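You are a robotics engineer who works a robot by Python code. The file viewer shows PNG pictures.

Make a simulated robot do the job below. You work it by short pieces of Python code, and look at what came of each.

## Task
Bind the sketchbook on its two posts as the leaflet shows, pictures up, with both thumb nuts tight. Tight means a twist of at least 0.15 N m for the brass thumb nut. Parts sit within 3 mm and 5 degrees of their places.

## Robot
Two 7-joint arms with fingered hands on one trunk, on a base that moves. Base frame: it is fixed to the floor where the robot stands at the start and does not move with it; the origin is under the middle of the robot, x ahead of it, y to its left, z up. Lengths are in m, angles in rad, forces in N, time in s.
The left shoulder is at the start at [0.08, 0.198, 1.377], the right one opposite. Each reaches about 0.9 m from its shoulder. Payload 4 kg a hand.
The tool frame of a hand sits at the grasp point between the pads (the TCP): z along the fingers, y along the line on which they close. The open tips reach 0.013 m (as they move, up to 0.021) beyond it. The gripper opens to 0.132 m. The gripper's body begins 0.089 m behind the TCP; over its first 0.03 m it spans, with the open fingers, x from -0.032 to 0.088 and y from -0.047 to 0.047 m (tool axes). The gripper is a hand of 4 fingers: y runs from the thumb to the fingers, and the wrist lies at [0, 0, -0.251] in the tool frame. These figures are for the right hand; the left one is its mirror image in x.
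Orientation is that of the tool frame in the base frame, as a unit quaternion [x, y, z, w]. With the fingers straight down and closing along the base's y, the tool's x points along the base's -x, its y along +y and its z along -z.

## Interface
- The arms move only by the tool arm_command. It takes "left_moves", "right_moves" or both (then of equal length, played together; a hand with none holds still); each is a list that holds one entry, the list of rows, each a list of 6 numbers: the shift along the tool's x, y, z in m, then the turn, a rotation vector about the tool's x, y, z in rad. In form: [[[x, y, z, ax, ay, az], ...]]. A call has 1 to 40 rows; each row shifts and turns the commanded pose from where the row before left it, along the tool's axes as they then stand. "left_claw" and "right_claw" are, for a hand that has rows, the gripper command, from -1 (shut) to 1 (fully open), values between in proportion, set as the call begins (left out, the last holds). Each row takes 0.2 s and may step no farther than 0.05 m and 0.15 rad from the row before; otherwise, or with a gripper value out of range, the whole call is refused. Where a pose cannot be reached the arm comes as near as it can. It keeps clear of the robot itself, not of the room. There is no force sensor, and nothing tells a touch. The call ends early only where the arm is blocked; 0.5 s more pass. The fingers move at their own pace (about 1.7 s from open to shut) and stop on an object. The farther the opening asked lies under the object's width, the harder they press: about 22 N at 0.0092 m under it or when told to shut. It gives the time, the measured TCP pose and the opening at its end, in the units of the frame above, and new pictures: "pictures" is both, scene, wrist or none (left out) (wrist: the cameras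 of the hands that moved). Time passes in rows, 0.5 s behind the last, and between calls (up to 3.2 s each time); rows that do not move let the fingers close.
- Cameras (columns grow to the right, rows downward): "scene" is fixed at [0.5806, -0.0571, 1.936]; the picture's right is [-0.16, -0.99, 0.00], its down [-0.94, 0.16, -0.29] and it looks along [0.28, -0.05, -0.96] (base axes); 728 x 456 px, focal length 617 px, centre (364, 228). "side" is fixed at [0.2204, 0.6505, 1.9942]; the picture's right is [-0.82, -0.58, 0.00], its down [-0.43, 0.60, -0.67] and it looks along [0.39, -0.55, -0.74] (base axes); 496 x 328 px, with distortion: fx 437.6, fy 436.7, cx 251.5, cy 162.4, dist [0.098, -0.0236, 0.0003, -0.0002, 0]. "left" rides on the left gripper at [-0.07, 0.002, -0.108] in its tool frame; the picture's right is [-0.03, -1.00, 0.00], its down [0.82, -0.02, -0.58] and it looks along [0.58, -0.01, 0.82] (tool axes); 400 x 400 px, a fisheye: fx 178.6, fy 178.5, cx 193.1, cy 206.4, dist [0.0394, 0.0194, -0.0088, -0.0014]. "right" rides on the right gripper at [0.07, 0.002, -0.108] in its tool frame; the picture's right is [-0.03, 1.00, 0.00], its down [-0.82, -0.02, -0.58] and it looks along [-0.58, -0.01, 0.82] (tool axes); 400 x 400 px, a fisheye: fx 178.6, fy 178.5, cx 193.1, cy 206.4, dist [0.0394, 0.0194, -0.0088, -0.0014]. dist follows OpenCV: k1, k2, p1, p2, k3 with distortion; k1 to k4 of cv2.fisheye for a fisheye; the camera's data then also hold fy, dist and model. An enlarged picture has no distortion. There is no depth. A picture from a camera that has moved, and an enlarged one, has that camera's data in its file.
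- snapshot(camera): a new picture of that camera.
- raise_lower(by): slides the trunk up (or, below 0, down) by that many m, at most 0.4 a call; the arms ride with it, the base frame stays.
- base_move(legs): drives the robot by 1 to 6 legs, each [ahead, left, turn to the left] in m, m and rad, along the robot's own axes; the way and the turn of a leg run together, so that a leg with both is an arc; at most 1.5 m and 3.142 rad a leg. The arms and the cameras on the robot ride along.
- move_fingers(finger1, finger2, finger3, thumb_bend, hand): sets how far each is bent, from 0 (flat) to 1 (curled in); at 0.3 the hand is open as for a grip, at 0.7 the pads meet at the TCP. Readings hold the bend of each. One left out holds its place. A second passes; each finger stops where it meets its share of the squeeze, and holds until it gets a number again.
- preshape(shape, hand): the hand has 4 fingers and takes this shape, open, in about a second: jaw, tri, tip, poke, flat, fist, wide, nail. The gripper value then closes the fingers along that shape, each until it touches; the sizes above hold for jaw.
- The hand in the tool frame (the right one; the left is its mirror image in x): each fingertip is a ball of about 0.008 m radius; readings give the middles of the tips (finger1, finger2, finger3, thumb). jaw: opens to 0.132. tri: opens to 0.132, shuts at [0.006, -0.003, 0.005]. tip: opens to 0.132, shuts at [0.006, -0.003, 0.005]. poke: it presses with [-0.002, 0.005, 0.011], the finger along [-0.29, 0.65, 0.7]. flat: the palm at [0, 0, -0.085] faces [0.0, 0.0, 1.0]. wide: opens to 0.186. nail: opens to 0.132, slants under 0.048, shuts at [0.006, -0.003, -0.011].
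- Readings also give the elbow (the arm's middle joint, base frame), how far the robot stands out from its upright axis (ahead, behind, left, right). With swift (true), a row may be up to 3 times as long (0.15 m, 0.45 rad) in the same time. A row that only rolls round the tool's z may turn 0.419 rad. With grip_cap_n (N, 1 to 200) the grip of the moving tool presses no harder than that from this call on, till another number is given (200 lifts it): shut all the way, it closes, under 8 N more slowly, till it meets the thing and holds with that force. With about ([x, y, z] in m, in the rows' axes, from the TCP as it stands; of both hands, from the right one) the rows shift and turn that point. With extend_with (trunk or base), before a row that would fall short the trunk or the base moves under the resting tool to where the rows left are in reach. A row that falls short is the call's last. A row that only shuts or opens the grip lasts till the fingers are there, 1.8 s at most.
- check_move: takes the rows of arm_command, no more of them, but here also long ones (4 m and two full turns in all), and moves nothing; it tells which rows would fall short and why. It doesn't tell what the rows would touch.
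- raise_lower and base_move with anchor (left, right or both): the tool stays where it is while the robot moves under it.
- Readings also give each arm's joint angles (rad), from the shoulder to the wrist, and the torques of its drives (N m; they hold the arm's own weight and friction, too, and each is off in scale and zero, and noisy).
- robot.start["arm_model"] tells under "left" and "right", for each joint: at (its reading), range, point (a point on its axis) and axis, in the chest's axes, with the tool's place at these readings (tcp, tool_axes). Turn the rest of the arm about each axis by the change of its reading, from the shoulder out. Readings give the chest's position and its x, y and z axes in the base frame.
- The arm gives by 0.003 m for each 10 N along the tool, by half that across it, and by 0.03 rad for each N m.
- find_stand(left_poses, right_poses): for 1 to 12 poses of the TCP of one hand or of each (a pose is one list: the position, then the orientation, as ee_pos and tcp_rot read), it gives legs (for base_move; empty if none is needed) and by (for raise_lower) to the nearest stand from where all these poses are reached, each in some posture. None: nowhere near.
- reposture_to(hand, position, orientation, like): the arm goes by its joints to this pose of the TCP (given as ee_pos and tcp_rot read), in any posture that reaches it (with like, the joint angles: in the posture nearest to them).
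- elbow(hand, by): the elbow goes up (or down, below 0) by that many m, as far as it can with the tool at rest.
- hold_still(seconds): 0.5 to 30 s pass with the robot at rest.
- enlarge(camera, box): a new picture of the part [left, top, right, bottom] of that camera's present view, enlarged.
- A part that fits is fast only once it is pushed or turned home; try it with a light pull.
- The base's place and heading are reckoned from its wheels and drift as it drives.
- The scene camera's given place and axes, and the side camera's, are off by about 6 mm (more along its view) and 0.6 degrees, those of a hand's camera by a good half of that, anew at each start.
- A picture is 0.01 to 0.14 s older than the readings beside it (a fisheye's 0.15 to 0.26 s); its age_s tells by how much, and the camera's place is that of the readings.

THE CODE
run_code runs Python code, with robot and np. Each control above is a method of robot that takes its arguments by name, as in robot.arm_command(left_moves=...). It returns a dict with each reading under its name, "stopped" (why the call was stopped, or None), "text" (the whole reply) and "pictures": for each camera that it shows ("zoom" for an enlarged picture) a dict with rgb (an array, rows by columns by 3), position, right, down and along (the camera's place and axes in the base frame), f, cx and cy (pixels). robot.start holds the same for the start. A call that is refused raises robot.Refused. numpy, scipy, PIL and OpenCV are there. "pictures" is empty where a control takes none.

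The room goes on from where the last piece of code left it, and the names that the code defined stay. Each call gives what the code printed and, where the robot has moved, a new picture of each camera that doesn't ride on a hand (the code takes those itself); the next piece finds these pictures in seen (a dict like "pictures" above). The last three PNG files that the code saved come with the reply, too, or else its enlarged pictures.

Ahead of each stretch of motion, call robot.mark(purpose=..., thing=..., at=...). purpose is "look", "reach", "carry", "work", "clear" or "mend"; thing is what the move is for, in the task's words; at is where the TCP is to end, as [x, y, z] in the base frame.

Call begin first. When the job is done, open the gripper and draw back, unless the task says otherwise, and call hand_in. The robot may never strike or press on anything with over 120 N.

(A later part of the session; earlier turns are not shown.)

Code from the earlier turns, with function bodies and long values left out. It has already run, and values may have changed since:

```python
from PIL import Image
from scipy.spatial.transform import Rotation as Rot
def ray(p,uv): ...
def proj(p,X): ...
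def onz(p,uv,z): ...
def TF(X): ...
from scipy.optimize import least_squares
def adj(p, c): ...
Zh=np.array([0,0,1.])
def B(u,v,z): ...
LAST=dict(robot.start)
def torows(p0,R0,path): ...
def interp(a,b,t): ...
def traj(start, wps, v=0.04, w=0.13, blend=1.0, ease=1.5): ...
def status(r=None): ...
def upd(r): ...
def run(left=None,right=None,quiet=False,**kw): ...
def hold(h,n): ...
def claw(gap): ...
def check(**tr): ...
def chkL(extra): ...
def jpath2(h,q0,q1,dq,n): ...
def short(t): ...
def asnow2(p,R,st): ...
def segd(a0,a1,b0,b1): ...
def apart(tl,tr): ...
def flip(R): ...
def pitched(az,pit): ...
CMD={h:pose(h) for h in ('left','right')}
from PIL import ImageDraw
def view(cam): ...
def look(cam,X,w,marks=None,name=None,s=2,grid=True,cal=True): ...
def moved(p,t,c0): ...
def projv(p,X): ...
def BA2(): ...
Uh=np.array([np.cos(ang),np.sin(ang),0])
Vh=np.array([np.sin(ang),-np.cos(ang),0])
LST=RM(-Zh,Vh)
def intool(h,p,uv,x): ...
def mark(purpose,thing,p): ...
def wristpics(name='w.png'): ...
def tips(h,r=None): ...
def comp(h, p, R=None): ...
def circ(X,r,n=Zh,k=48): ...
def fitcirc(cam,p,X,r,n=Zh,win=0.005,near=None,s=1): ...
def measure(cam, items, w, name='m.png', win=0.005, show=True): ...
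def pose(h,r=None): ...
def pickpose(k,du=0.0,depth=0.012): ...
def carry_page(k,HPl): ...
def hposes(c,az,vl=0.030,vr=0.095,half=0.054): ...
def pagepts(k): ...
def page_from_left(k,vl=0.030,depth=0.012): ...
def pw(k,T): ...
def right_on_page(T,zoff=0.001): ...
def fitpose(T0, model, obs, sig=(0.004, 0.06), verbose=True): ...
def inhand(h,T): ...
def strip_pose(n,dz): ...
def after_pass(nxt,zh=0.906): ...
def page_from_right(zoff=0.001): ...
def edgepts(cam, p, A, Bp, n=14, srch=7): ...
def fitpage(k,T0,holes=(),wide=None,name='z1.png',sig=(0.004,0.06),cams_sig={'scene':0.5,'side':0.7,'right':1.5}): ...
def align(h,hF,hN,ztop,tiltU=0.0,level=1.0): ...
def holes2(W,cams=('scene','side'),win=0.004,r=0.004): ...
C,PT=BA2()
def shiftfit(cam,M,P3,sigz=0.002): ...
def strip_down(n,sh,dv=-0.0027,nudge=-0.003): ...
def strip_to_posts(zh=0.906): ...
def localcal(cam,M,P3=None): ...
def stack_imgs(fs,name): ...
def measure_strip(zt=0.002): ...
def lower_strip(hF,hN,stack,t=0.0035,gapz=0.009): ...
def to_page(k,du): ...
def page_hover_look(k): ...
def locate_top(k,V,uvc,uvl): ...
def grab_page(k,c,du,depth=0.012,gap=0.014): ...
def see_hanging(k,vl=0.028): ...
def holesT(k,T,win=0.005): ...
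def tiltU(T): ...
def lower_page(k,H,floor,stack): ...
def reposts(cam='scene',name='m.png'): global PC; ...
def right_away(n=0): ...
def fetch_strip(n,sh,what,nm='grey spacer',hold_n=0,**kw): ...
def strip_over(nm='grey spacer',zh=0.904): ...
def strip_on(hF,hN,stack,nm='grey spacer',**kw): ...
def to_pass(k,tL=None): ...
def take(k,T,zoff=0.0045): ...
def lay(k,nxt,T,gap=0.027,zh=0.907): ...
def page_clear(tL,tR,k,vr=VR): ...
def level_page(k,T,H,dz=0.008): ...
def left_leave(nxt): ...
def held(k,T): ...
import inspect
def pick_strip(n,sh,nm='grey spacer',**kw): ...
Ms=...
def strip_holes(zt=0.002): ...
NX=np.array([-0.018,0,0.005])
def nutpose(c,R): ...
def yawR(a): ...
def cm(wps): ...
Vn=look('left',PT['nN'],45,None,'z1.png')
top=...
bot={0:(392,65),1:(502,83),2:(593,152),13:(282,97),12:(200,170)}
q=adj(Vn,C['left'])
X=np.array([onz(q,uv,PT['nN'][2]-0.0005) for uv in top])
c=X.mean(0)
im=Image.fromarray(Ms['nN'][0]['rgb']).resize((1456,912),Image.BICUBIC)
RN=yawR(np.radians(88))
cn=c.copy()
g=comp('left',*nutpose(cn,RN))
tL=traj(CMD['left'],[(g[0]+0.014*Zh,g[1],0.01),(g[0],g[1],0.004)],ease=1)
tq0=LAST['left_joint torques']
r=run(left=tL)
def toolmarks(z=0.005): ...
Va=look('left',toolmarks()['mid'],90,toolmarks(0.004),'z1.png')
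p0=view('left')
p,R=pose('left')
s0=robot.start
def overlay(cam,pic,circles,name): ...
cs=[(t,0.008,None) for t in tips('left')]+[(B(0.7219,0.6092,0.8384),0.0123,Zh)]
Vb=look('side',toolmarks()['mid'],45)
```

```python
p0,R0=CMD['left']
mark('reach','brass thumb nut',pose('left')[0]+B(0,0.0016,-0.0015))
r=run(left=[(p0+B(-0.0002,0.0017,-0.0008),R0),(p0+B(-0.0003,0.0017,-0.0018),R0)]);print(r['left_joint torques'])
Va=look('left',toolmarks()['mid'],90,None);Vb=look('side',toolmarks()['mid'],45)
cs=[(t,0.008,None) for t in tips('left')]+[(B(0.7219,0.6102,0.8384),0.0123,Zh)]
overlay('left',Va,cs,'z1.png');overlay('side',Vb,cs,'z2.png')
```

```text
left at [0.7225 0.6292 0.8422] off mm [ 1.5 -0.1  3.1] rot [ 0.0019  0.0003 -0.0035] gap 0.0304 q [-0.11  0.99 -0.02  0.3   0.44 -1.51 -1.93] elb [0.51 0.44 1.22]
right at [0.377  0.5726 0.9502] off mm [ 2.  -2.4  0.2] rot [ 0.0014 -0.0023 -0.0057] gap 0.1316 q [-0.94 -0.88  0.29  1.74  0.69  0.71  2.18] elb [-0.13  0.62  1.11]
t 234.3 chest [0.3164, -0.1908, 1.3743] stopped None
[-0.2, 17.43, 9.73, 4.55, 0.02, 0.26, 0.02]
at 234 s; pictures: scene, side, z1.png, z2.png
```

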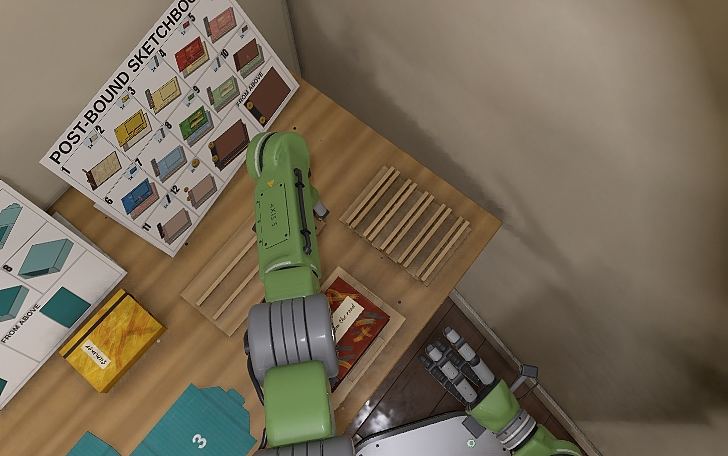

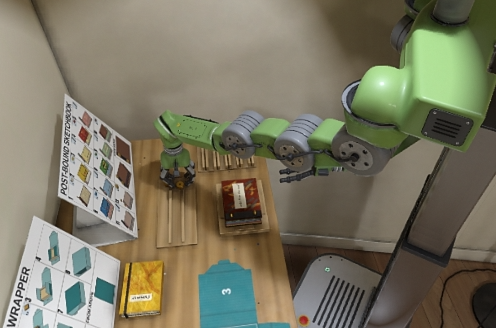

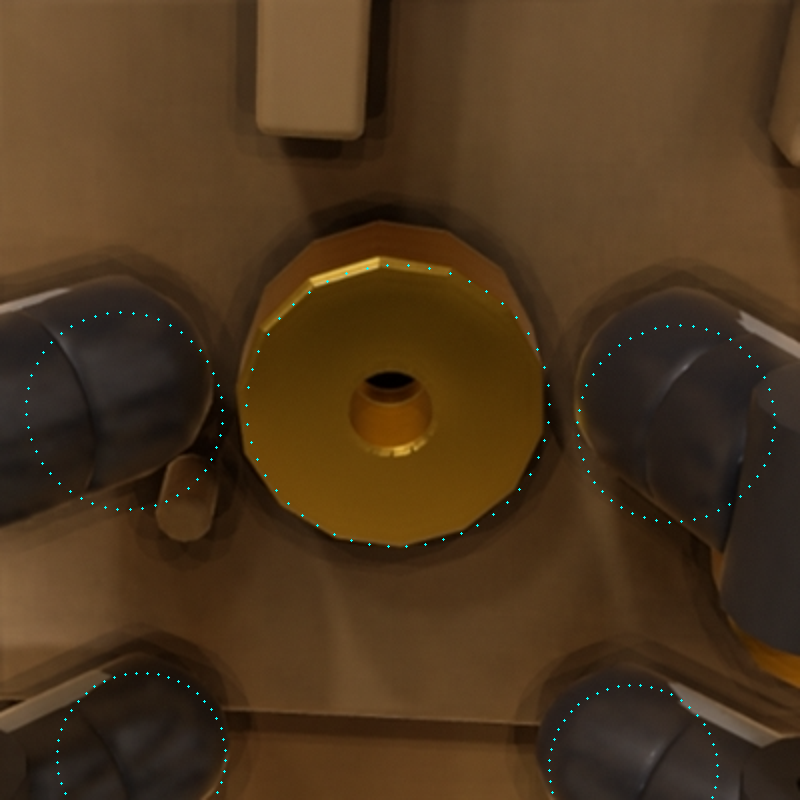

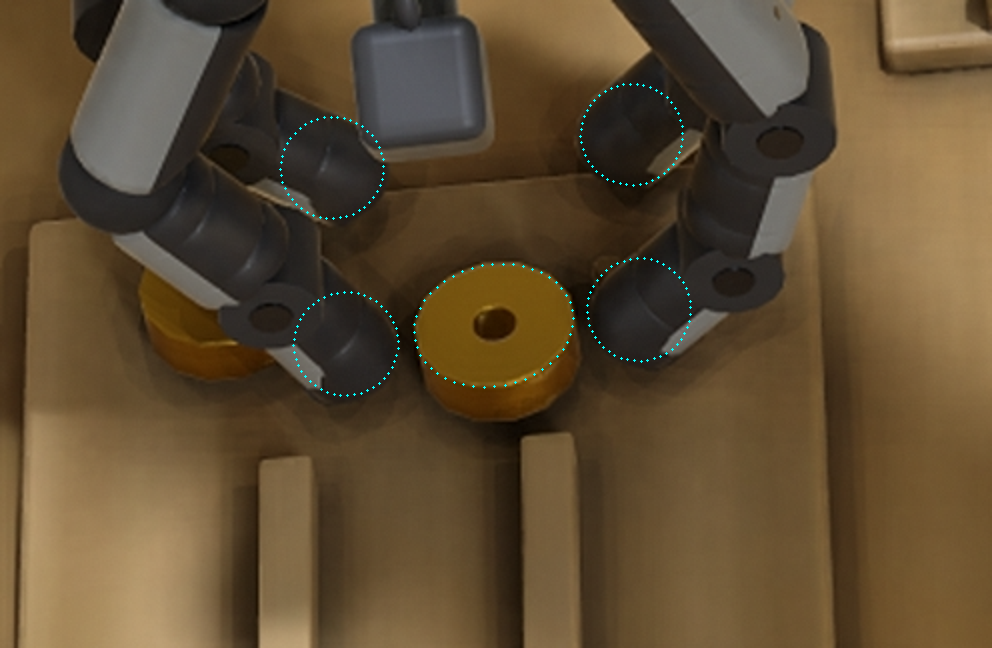

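```python
sn=robot.snapshot(camera='left');print(sn['text'][:1500]);print({k:v for k,v in sn['pictures']['left'].items() if k!='rgb'})
Va=look('left',toolmarks()['mid'],90,None);Vb=look('side',toolmarks()['mid'],45)
overlay('left',Va,cs,'z1.png');overlay('side',Vb,cs,'z2.png')
```

```text
taken
{'position': array([0.9075, 0.0613, 0.9495]), 'right': array([0.7061, 0.7081, 0.0019]), 'down': array([ 0.5772, -0.5769,  0.578 ]), 'along': array([ 0.4103, -0.4071, -0.816 ]), 'f': 178.6, 'cx': 193.1, 'cy': 206.4, 'fy': 178.5, 'dist': array([ 0.0394,  0.0194, -0.0088, -0.0014]), 'model': 'fisheye', 'age_s': 0.244}
at 234 s; pictures: z1.png, z2.png
```

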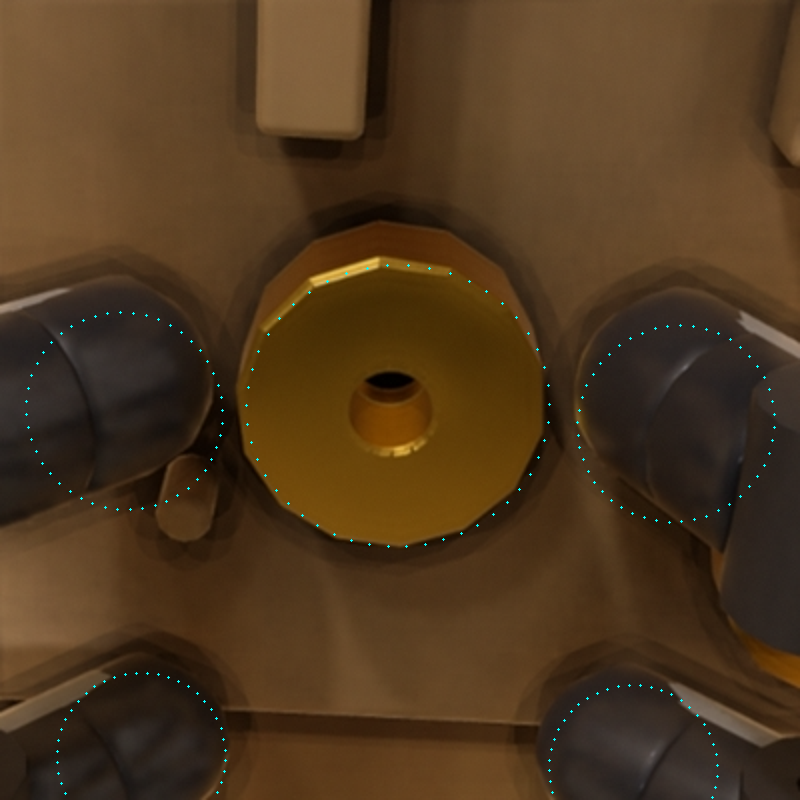

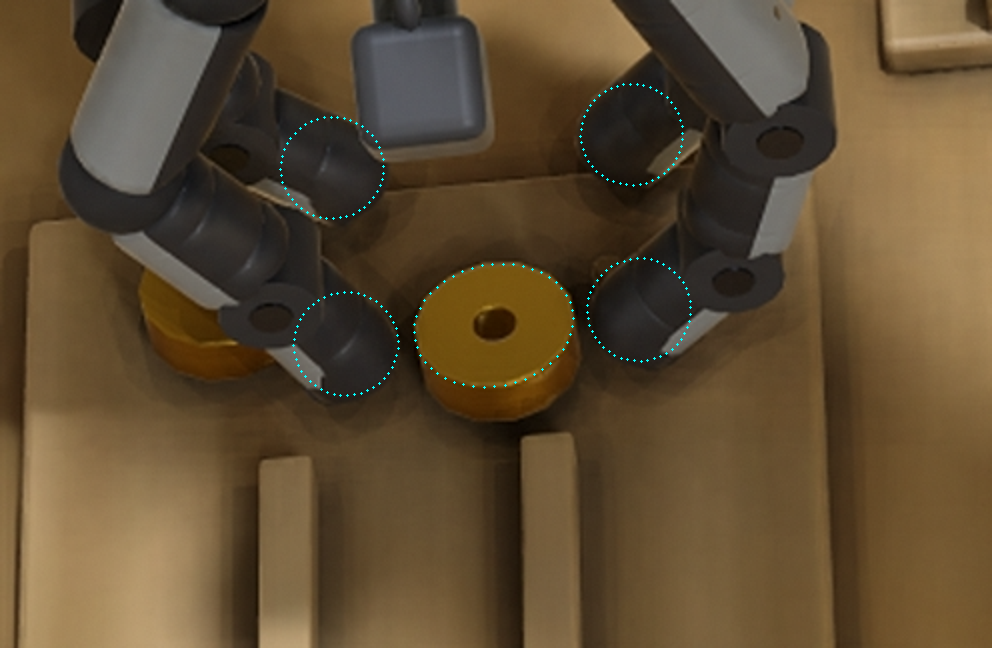

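```python
def settle(t=0.5):
    return upd(robot.hold_still(seconds=t))
r=settle();status();print(r['left_joint torques'])
Va=look('left',toolmarks()['mid'],90,None);Vb=look('side',toolmarks()['mid'],45)
cs=[(t,0.008,None) for t in tips('left')]+[(B(0.7219,0.6102,0.8384),0.0123,Zh)]
overlay('left',Va,cs,'z1.png');overlay('side',Vb,cs,'z2.png')
```

```text
left at [0.7225 0.6292 0.8422] off mm [ 1.5 -0.1  3.1] rot [ 0.0019  0.0003 -0.0035] gap 0.0306 q [-0.11  0.99 -0.02  0.3   0.44 -1.51 -1.93] elb [0.51 0.44 1.22]
right at [0.3772 0.5726 0.9502] off mm [ 2.2 -2.4  0.2] rot [ 0.0014 -0.0023 -0.0057] gap 0.1316 q [-0.94 -0.88  0.29  1.74  0.69  0.71  2.18] elb [-0.13  0.62  1.11]
t 234.8 chest [0.3164, -0.1907, 1.3743] stopped None
[-0.24, 17.36, 9.76, 4.72, -0.02, 0.24, -0.04]
at 235 s; pictures: scene, side, z1.png, z2.png
```

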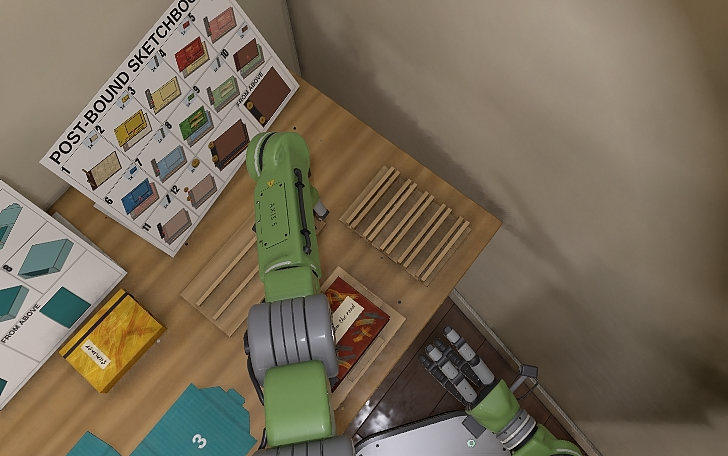

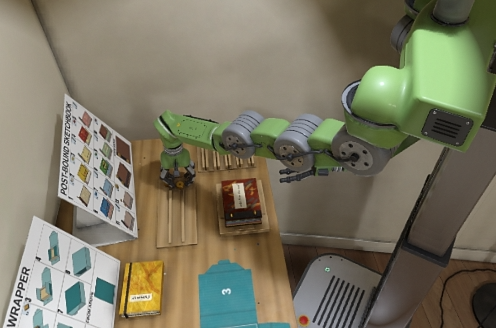

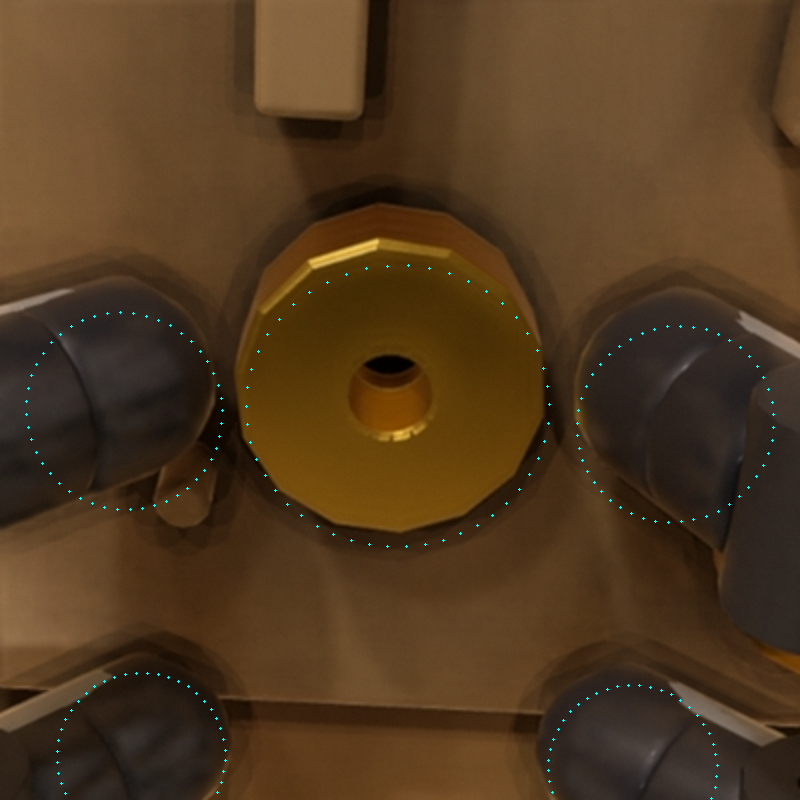

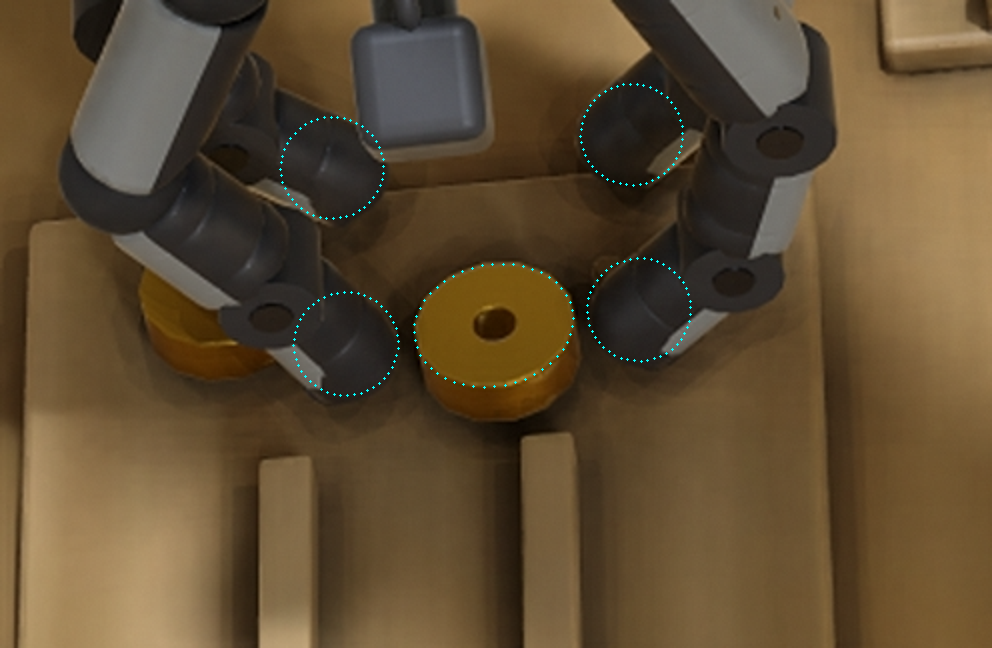

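```python
mark('carry','brass thumb nut',pose('left')[0]+0.012*Zh)
r=run(left=hold('left',1),left_claw=-1.0,grip_cap_n=12,quiet=True);print(r['clock'],r['left_finger_gap'],r['left_fingertips'],r['left_bend'],r['left_joint torques'])
Va=look('left',toolmarks()['mid']+B(0,0.008,0),130,None)
r=run(left=traj(CMD['left'],[(CMD['left'][0]+0.014*Zh,CMD['left'][1])],v=0.006,ease=1));print(r['left_finger_gap'],r['left_fingertips'],r['left_joint torques'])
Vc=look('left',toolmarks()['mid']+B(0,0.008,0),130,None)
Image.fromarray(np.hstack([np.array(Va['im']),np.array(Vc['im'])])).save('z1.png')
look('side',toolmarks()['mid'],45,None,'z2.png');
```

```text
235.9 0.0168 [[-0.0183, 0.0201, 0.0055], [0.0177, 0.0113, 0.0049], [0.0176, -0.0101, 0.0046], [-0.0181, -0.0198, 0.0051]] [0.63, 0.68, 0.69, 0.63] [0.11, 15.85, 9.73, 5.2, -0.24, 0.24, -0.07]
left at [0.7219 0.6285 0.8546] off mm [ 0.9 -0.8  1.5] rot [ 0.0035  0.004  -0.0035] gap 0.0124 q [-0.11  0.86  0.16  0.34  0.48 -1.61 -1.89] elb [0.51 0.43 1.21]
right at [0.3773 0.5727 0.9502] off mm [ 2.3 -2.3  0.2] rot [-0.0005 -0.0042 -0.0051] gap 0.1316 q [-0.94 -0.88  0.29  1.74  0.69  0.71  2.18] elb [-0.13  0.62  1.11]
t 237.0 chest [0.3179, -0.1902, 1.374] stopped None
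0.0124 [[-0.0184, 0.0171, 0.0046], [0.0179, 0.005, 0.0038], [0.0171, -0.0054, 0.0043], [-0.0195, -0.0175, 0.0047]] [-0.17, 18.06, 11.53, 6.44, -0.16, -0.07, 0.03]
at 237 s; pictures: scene, side, z1.png, z2.png
```

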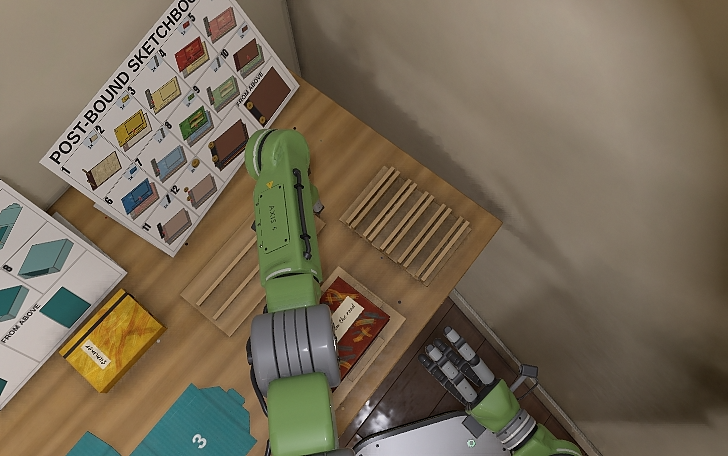

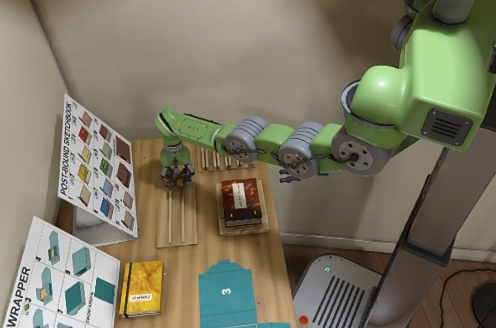

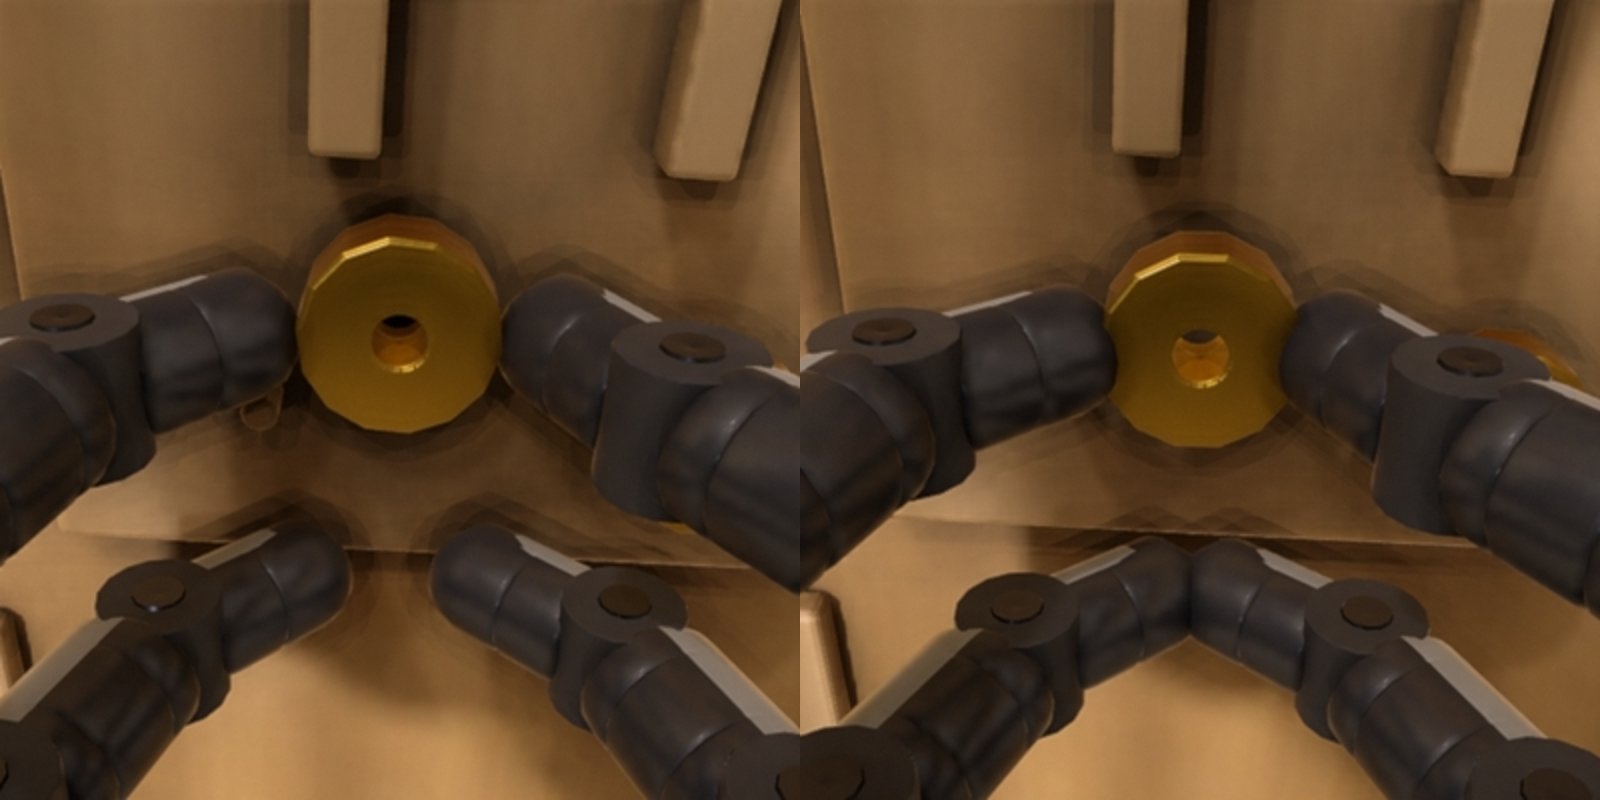

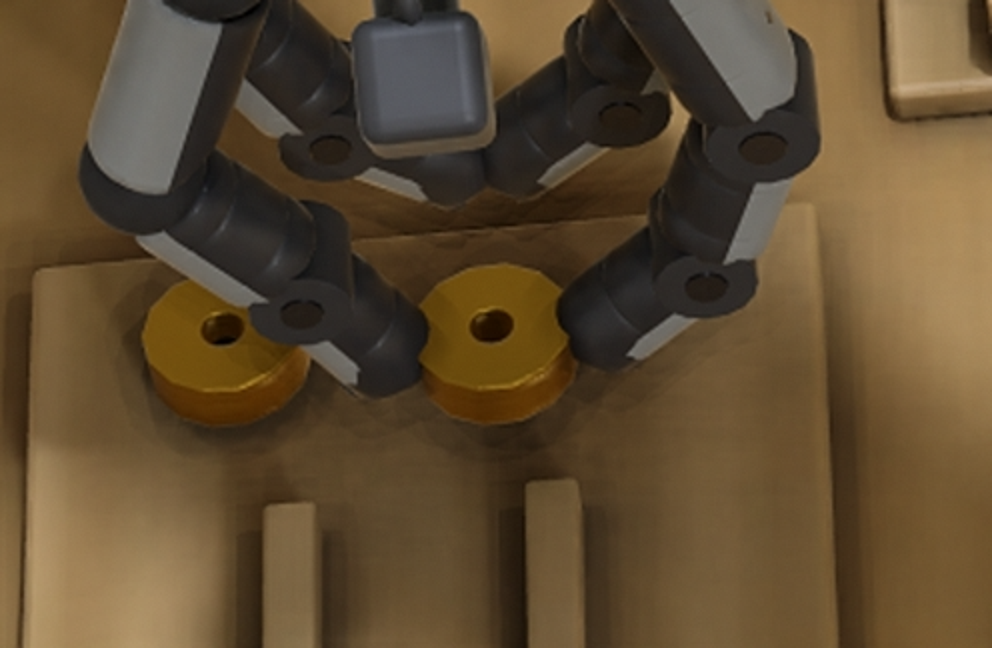

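```python
def yawof(R): 
    x=R[:,0];return np.arctan2(x@Vh,x@Uh)
A0=-3.05
def carry_nut(post,a_start,dz=0.004):
    p0,R0=CMD['left'];c0=p0+R0@NX;off=pose('left')[0]-p0
    ce=PT[post]+(dz+0.0085)*Zh-np.array([off[0],off[1],0])*0.5
    u,v,z=TF(c0);ue,ve,ze=TF(ce)
    cs=traj((c0,LST),[(B(u-0.01,v-0.01,0.895),LST,0.016),(B((u+ue)/2,(v+ve)/2,0.93),LST),(B(ue+0.004,ve+0.004,ze+0.016),LST),(ce,LST,0.007)],v=0.025,ease=2.5)
    n=len(cs);t=np.clip((np.arange(1,n+1)-1)/(n-3),0,1);w=np.cumsum(np.minimum(1,np.minimum(t,1-t)*5)+0.0);w/=w[-1]
    return [nutpose(c[0],yawR(a_start+(A0-a_start)*k)) for c,k in zip(cs,w)]
tL=carry_nut('pF',yawof(CMD['left'][1]))
rows=np.array(torows(*CMD['left'],tL));print(len(tL),np.linalg.norm(rows[:,:3],axis=1).round(3),rows[:,5].round(2),check(left=tL))
mark('carry','brass thumb nut',tL[-1][0])
r=run(left=tL,swift=True);r=settle();status();print(r['left_fingertips'],r['left_joint torques'],r["left joints allow a turn about the tool's z of"])
look('left',toolmarks()['mid'],100,{n:PT[n] for n in('pF','pN')},'z1.png')
look('right',PT['pF']+0.005*Zh,36,{n:PT[n] for n in('pF','pN')},'z2.png')
look('side',PT['pF']+0.005*Zh,45,{n:PT[n] for n in('pF','pN')},'z3.png');
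```

```text
17 [0.004 0.009 0.015 0.018 0.022 0.029 0.032 0.032 0.031 0.03  0.028 0.025 0.019 0.012 0.007 0.004 0.002] [ 0.   -0.15 -0.29 -0.41 -0.41 -0.41 -0.41 -0.41 -0.41 -0.41 -0.41 -0.41 -0.29 -0.15  0.    0.    0.  ] every row is in reach
left 
left at [0.542  0.4311 0.9105] off mm [-1.  -0.8  1.6] rot [-0.     -0.0063 -0.0011] gap 0.0124 q [-0.03 -0.81  1.47  1.08  0.74 -2.14  2.88] elb [0.3  0.25 1.15]
right at [0.3761 0.5725 0.9498] off mm [ 1.1 -2.5 -0.2] rot [-0.0004 -0.001  -0.0082] gap 0.1316 q [-0.94 -0.93  0.39  1.68  0.67  0.72  2.2 ] elb [-0.12  0.62  1.11]
t 240.8 chest [0.3171, -0.1896, 1.3737] stopped None
left at [0.5421 0.4312 0.9107] off mm [-0.9 -0.7  1.8] rot [-0.     -0.0063 -0.0011] gap 0.0124 q [-0.03 -0.81  1.47  1.08  0.74 -2.14  2.88] elb [0.3  0.25 1.15]
right at [0.3761 0.5725 0.9498] off mm [ 1.1 -2.5 -0.2] rot [-0.0004 -0.001  -0.0082] gap 0.1316 q [-0.94 -0.93  0.39  1.68  0.67  0.72  2.2 ] elb [-0.12  0.61  1.11]
t 241.3 chest [0.3171, -0.1896, 1.3737] stopped None
Traceback (most recent call last):
  File "code133", line 14, in <module>
    r=run(left=tL,swift=True);r=settle();status();print(r['left_fingertips'],r['left_joint torques'],r["left joints allow a turn about the tool's z of"])
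                                                                                                     ~^^^^^^^^^^^^^^^^^^^^^^^^^^^^^^^^^^^^^^^^^^^^^^^^^^
KeyError: "left joints allow a turn about the tool's z of"
at 241 s; pictures: scene, side
```

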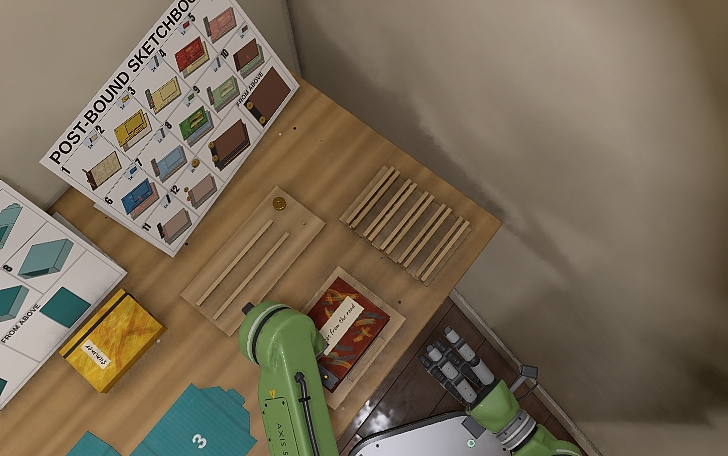

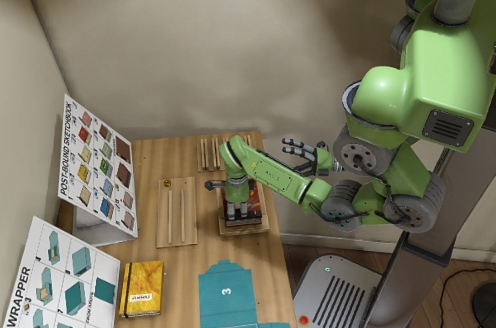

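```python
print(LAST['left_fingertips'],LAST['left_joint torques'])
VL=look('left',toolmarks()['mid']+B(-0.01,0,0),130,{n:PT[n] for n in('pF','pN')},'z1.png')
VRr=look('right',PT['pF']+0.005*Zh,30,{n:PT[n] for n in('pF','pN')},'z2.png')
VS=look('side',PT['pF']+0.005*Zh,45,{n:PT[n] for n in('pF','pN')},'z3.png');
```

```text
[[-0.0184, 0.0171, 0.0046], [0.0179, 0.005, 0.0038], [0.0171, -0.0054, 0.0043], [-0.0195, -0.0175, 0.0047]] [-0.28, 4.45, 10.83, 6.84, -0.09, 0.02, -0.04]
at 241 s; pictures: z1.png, z2.png, z3.png
```

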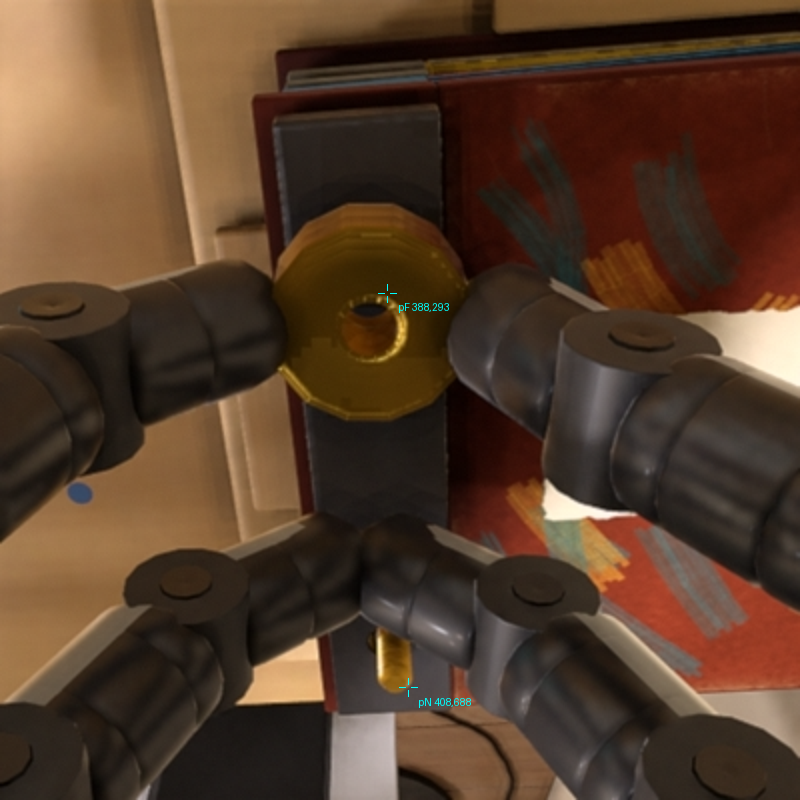

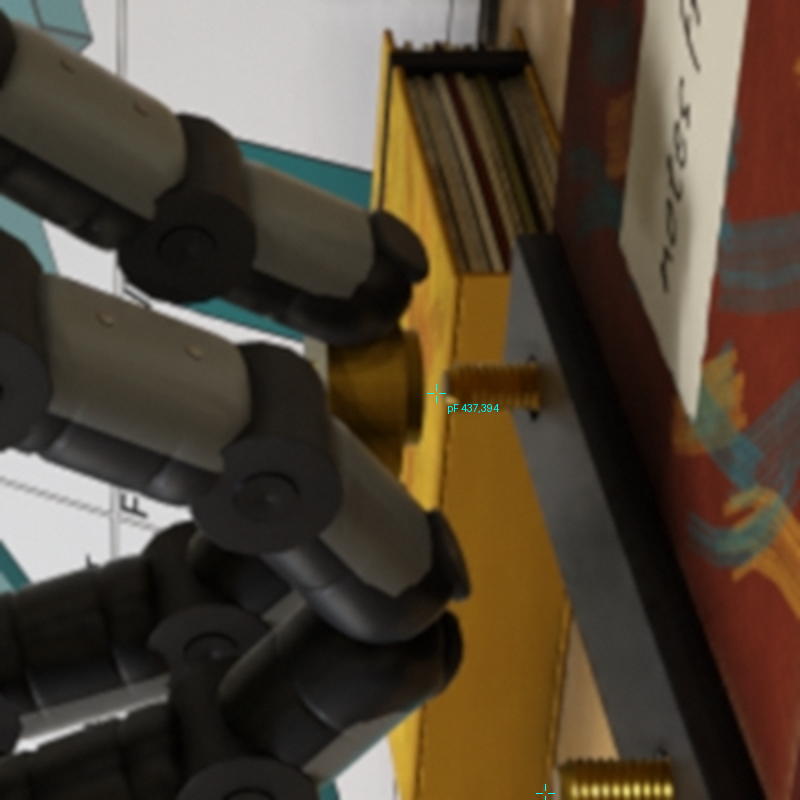

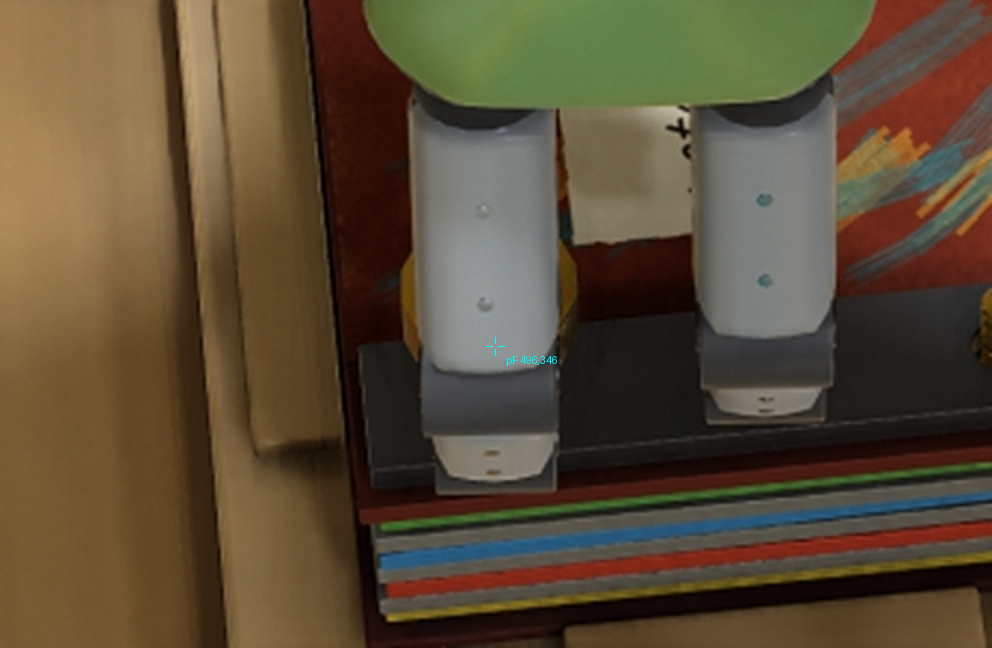

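```python
Mp=measure('side',{'pN':(PT['pN'],0.002)},30,'m.png',win=0.002)
print('pN by side',(TF(onz(adj(Mp['pN'][0],C['side']),Mp['pN'][1],PT['pN'][2])-PT['pN'])*1000).round(2))
zt=0.9080
def nutcs(c,zt): 
    c=np.array([c[0],c[1],zt]);return [(c-0.0005*Zh,0.0123,Zh),(c-0.0095*Zh,0.0123,Zh),(c-0.012*Zh,0.0078,Zh),(c,0.0035,Zh)]
VS=look('side',PT['pF']+0.01*Zh,22,None);overlay('side',VS,nutcs(PT['pF'],zt),'z3.png')
Md=measure('left',{'dB':(PT['dB'],0.003),'pN':(PT['pN'],0.002)},30,'m.png',win=0.004)
VL=look('left',toolmarks()['mid'],50,None,'z1.png')
```

```text
pN by side [0.07 0.05 0.  ]
at 241 s; pictures: z3.png, m.png, z1.png
```

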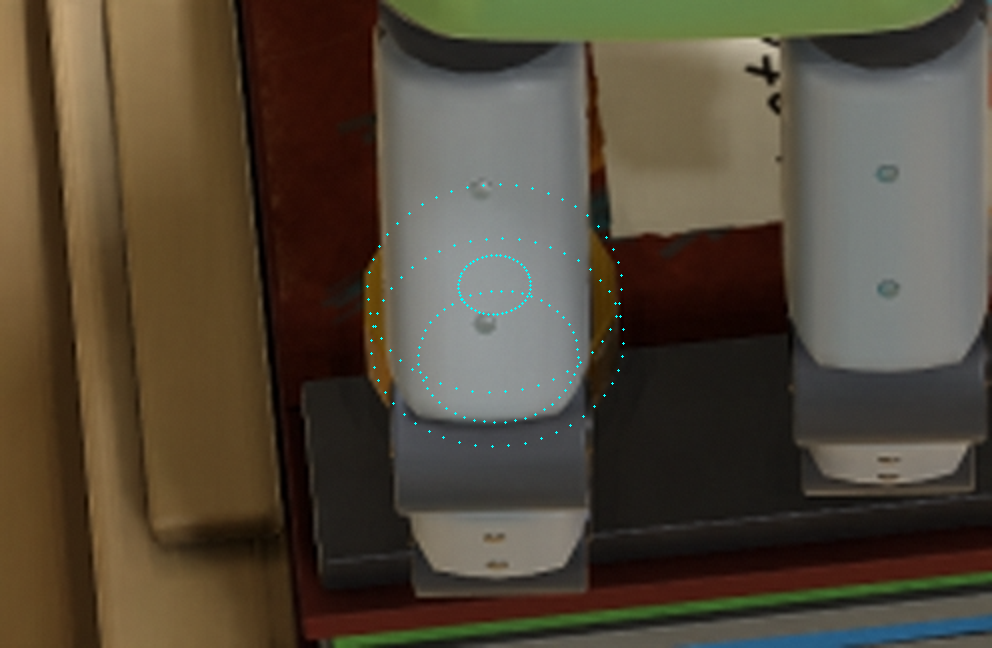

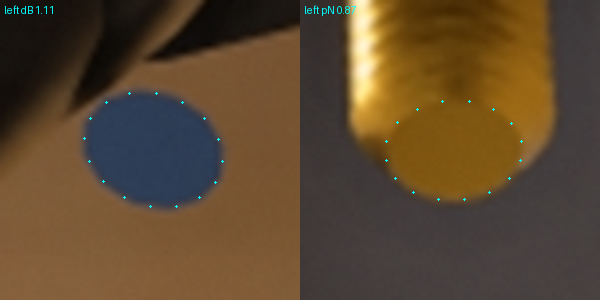

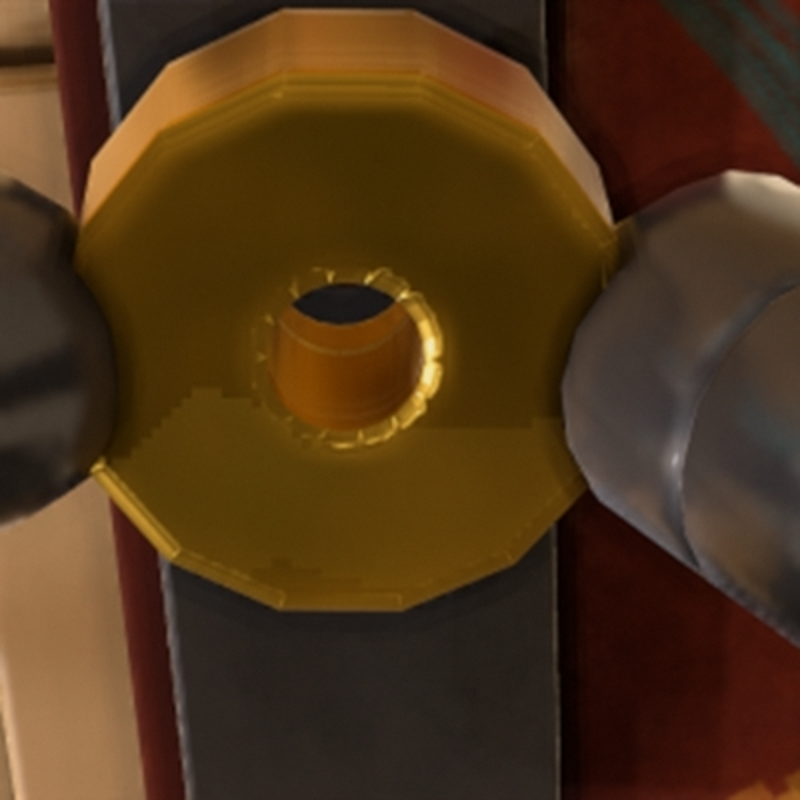

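```python
def nutfit(V,top,bot,a0,s=2):
    q=adj(V,C['left']);p,R=pose('left');c0=p+R@np.array([-0.018,0,0.003])
    def model(x):
        Rn=R@Rot.from_rotvec(x[3:6]).as_matrix();c=c0+x[:3]
        f=lambda i,z:c+Rn@np.array([0.0123*np.cos(a0+i*2*np.pi/14),0.0123*np.sin(a0+i*2*np.pi/14),z])
        return c,Rn,f
    def res(x):
        c,Rn,f=model(x)
        return np.concatenate([proj(q,f(i,0.0005))-np.array(uv)/s for i,uv in top.items()]+[proj(q,f(i,x[6]))-np.array(uv)/s for i,uv in bot.items()]+[[(x[6]-0.0092)/0.0005]])
    so=least_squares(res,np.r_[np.zeros(6),0.0095],x_scale=0.001,loss='soft_l1');c,Rn,f=model(so.x)
    print('res',so.fun.round(1),'thick',so.x[6].round(4),'in tool',(R.T@(c-p)).round(4),'axis in table',TF(Rn[:,2]).round(3),'in tool',(R.T@Rn[:,2]).round(3),'top',TF(c));return c,Rn
top={0:(283,71),1:(417,72),2:(538,133),-1:(160,130),6:(518,565),7:(405,610),8:(283,609),9:(170,560),10:(93,472)}
bot={0:(283,9),1:(415,11),2:(527,68),3:(598,160),-1:(165,68),-2:(92,160)}
cN,RnN=nutfit(VL,top,bot,np.radians(167))
cl=localcal('left',Md)
q=adj(VL,cl);print('local: nut top',(TF(onz(q,np.array([347,358])/2,0.908)-PT['pF'])*1000).round(2))
print('tool z',TF(pose('left')[1][:,2]))
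```

```text
res [-0.7  0.4  1.   0.1  0.9 -0.6 -0.4  0.3 -0.4 -1.4 -0.2 -0.1 -0.3  0.1  0.5  0.5 -1.5 -0.1  0.2  0.3 -1.3 -0.5 -0.6 -0.7  0.4  2.5  1.8 -1.3  0.6
  1.6 -0. ] thick 0.0092 in tool [-0.0217  0.0023  0.0014] axis in table [-0.01  -0.004 -1.   ] in tool [0.017 0.003 1.   ] top [0.564  0.4309 0.9094]
local cal [2.2 0.8 0.7 0.7 1.3 1.8] res [ 0.4 -0.5 -0.2  0.3]
local: nut top [ 1.09  0.02 16.6 ]
tool z [ 0.0063  0.0005 -1.    ]
at 241 s; pictures: none, as the robot has not moved
```

```python
p0,R0=CMD['left'];d=B(-0.0006,0.0002,0)
tL=[(p0+d-z*Zh,R0) for z in(0.0015,0.003,0.0045,0.0058,0.0068)]
mark('carry','brass thumb nut',tL[-1][0])
tq0=np.array(LAST['left_joint torques'])
r=run(left=tL,quiet=True);r=settle();status();print(r['left_fingertips'],tq0,r['left_joint torques'])
VRr=look('right',PT['pF']+0.005*Zh,30,None,'z2.png')
VL=look('left',toolmarks()['mid'],50,None,'z1.png')
```

```text
left at [0.5424 0.4304 0.903 ] off mm [ 0.  -1.7  0.9] rot [-0.     -0.0063 -0.0011] gap 0.0124 q [-0.03 -0.81  1.45  1.08  0.73 -2.12  2.86] elb [0.3  0.24 1.15]
right at [0.3761 0.5725 0.9498] off mm [ 1.1 -2.5 -0.2] rot [-0.0004 -0.001  -0.0082] gap 0.1316 q [-0.94 -0.93  0.39  1.68  0.67  0.72  2.2 ] elb [-0.12  0.62  1.11]
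t 243.4 chest [0.3171, -0.1896, 1.3737] stopped None
[[-0.0184, 0.0171, 0.0046], [0.0179, 0.005, 0.0038], [0.0171, -0.0054, 0.0043], [-0.0195, -0.0175, 0.0047]] [-0.28  4.45 10.83  6.84 -0.09  0.02 -0.04] [0.27, 3.83, 10.56, 6.8, -0.1, 0.03, 0.07]
at 243 s; pictures: scene, side, z2.png, z1.png
```

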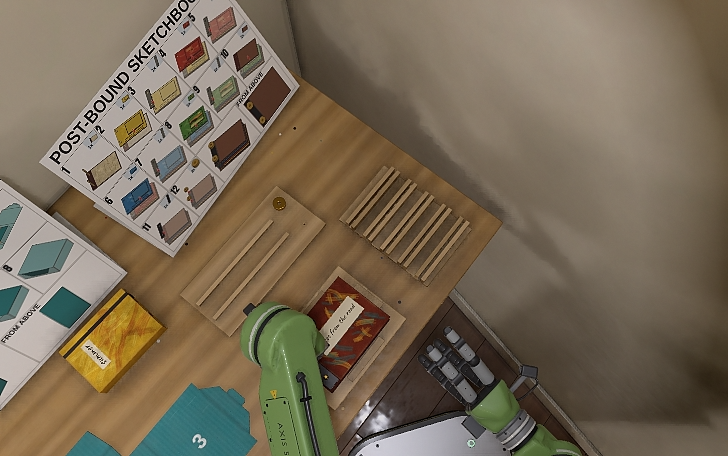

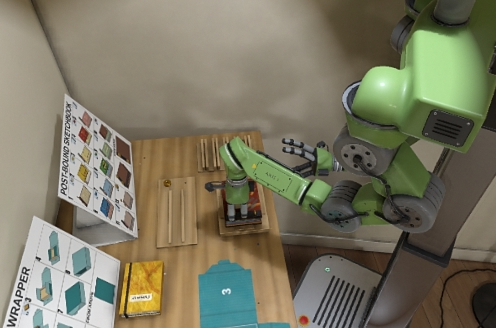

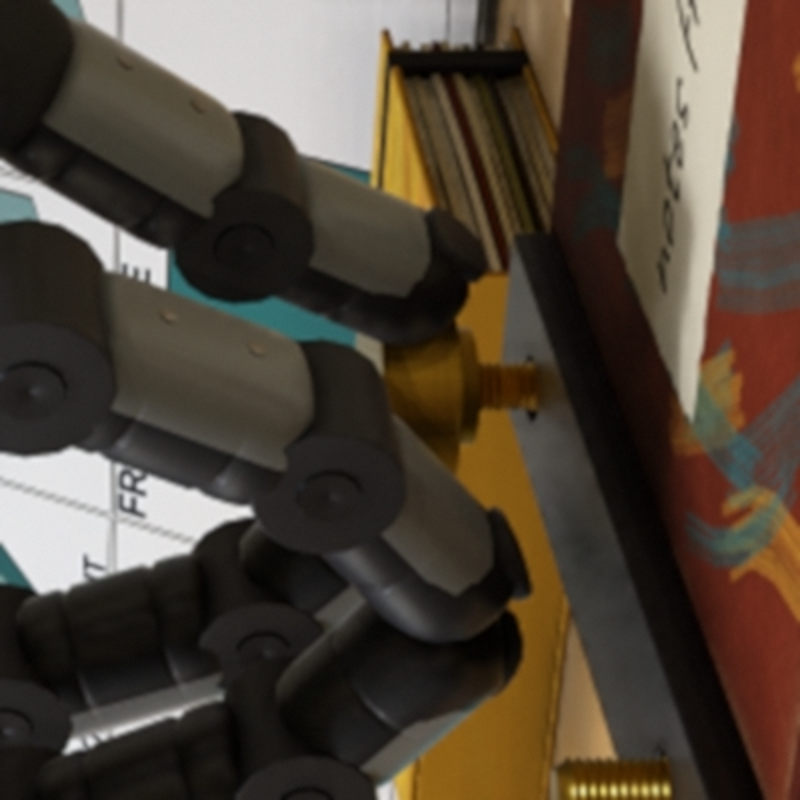

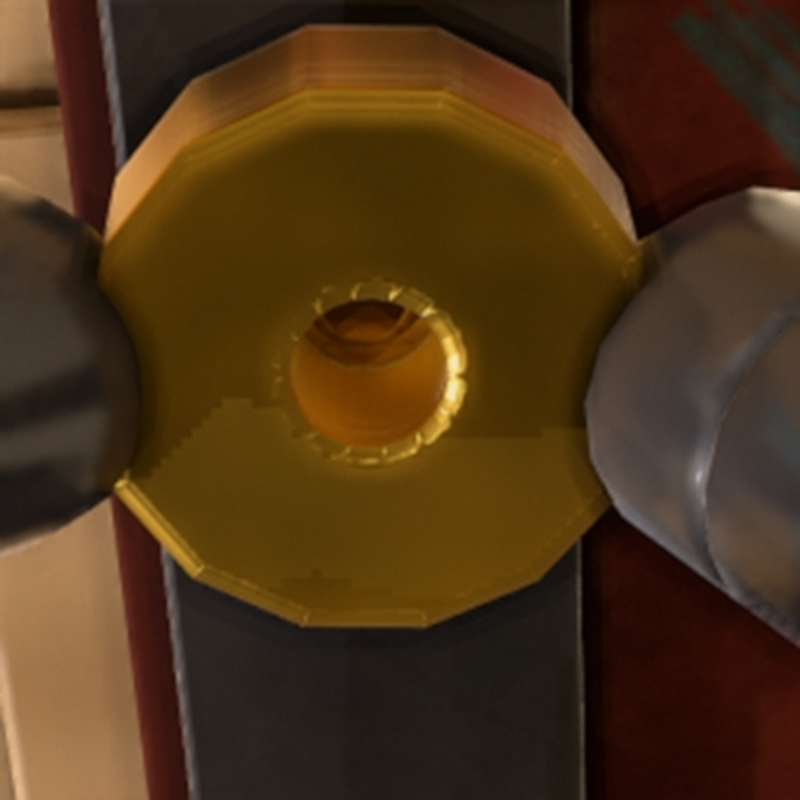

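```python
p0,R0=CMD['left']
tL=[(p0-z*Zh,R0) for z in(0.0012,0.0024)]
mark('work','brass thumb nut',tL[-1][0])
tq0=np.array(LAST['left_joint torques'])
r=run(left=tL,quiet=True);r=settle();status();print(r['left_fingertips'],tq0,r['left_joint torques'])
VRr=look('right',PT['pF']+0.005*Zh,30,None,'z2.png')
VL=look('left',toolmarks()['mid'],50,None,'z1.png')
```

```text
left at [0.542  0.431  0.9005] off mm [-0.4 -1.1  0.8] rot [-0.     -0.0063  0.0008] gap 0.0124 q [-0.03 -0.8   1.44  1.07  0.72 -2.11  2.86] elb [0.29 0.24 1.14]
right at [0.376  0.5725 0.9498] off mm [ 1.  -2.5 -0.2] rot [-0.0004 -0.001  -0.0082] gap 0.1316 q [-0.94 -0.93  0.39  1.68  0.67  0.72  2.2 ] elb [-0.12  0.62  1.11]
t 244.7 chest [0.3171, -0.1897, 1.3737] stopped None
[[-0.0184, 0.0171, 0.0046], [0.0179, 0.005, 0.0038], [0.0171, -0.0054, 0.0043], [-0.0195, -0.0175, 0.0047]] [ 0.27  3.83 10.56  6.8  -0.1   0.03  0.07] [0.15, 4.43, 11.19, 7.58, -0.24, -0.04, 0.08]
at 245 s; pictures: scene, side, z2.png, z1.png
```

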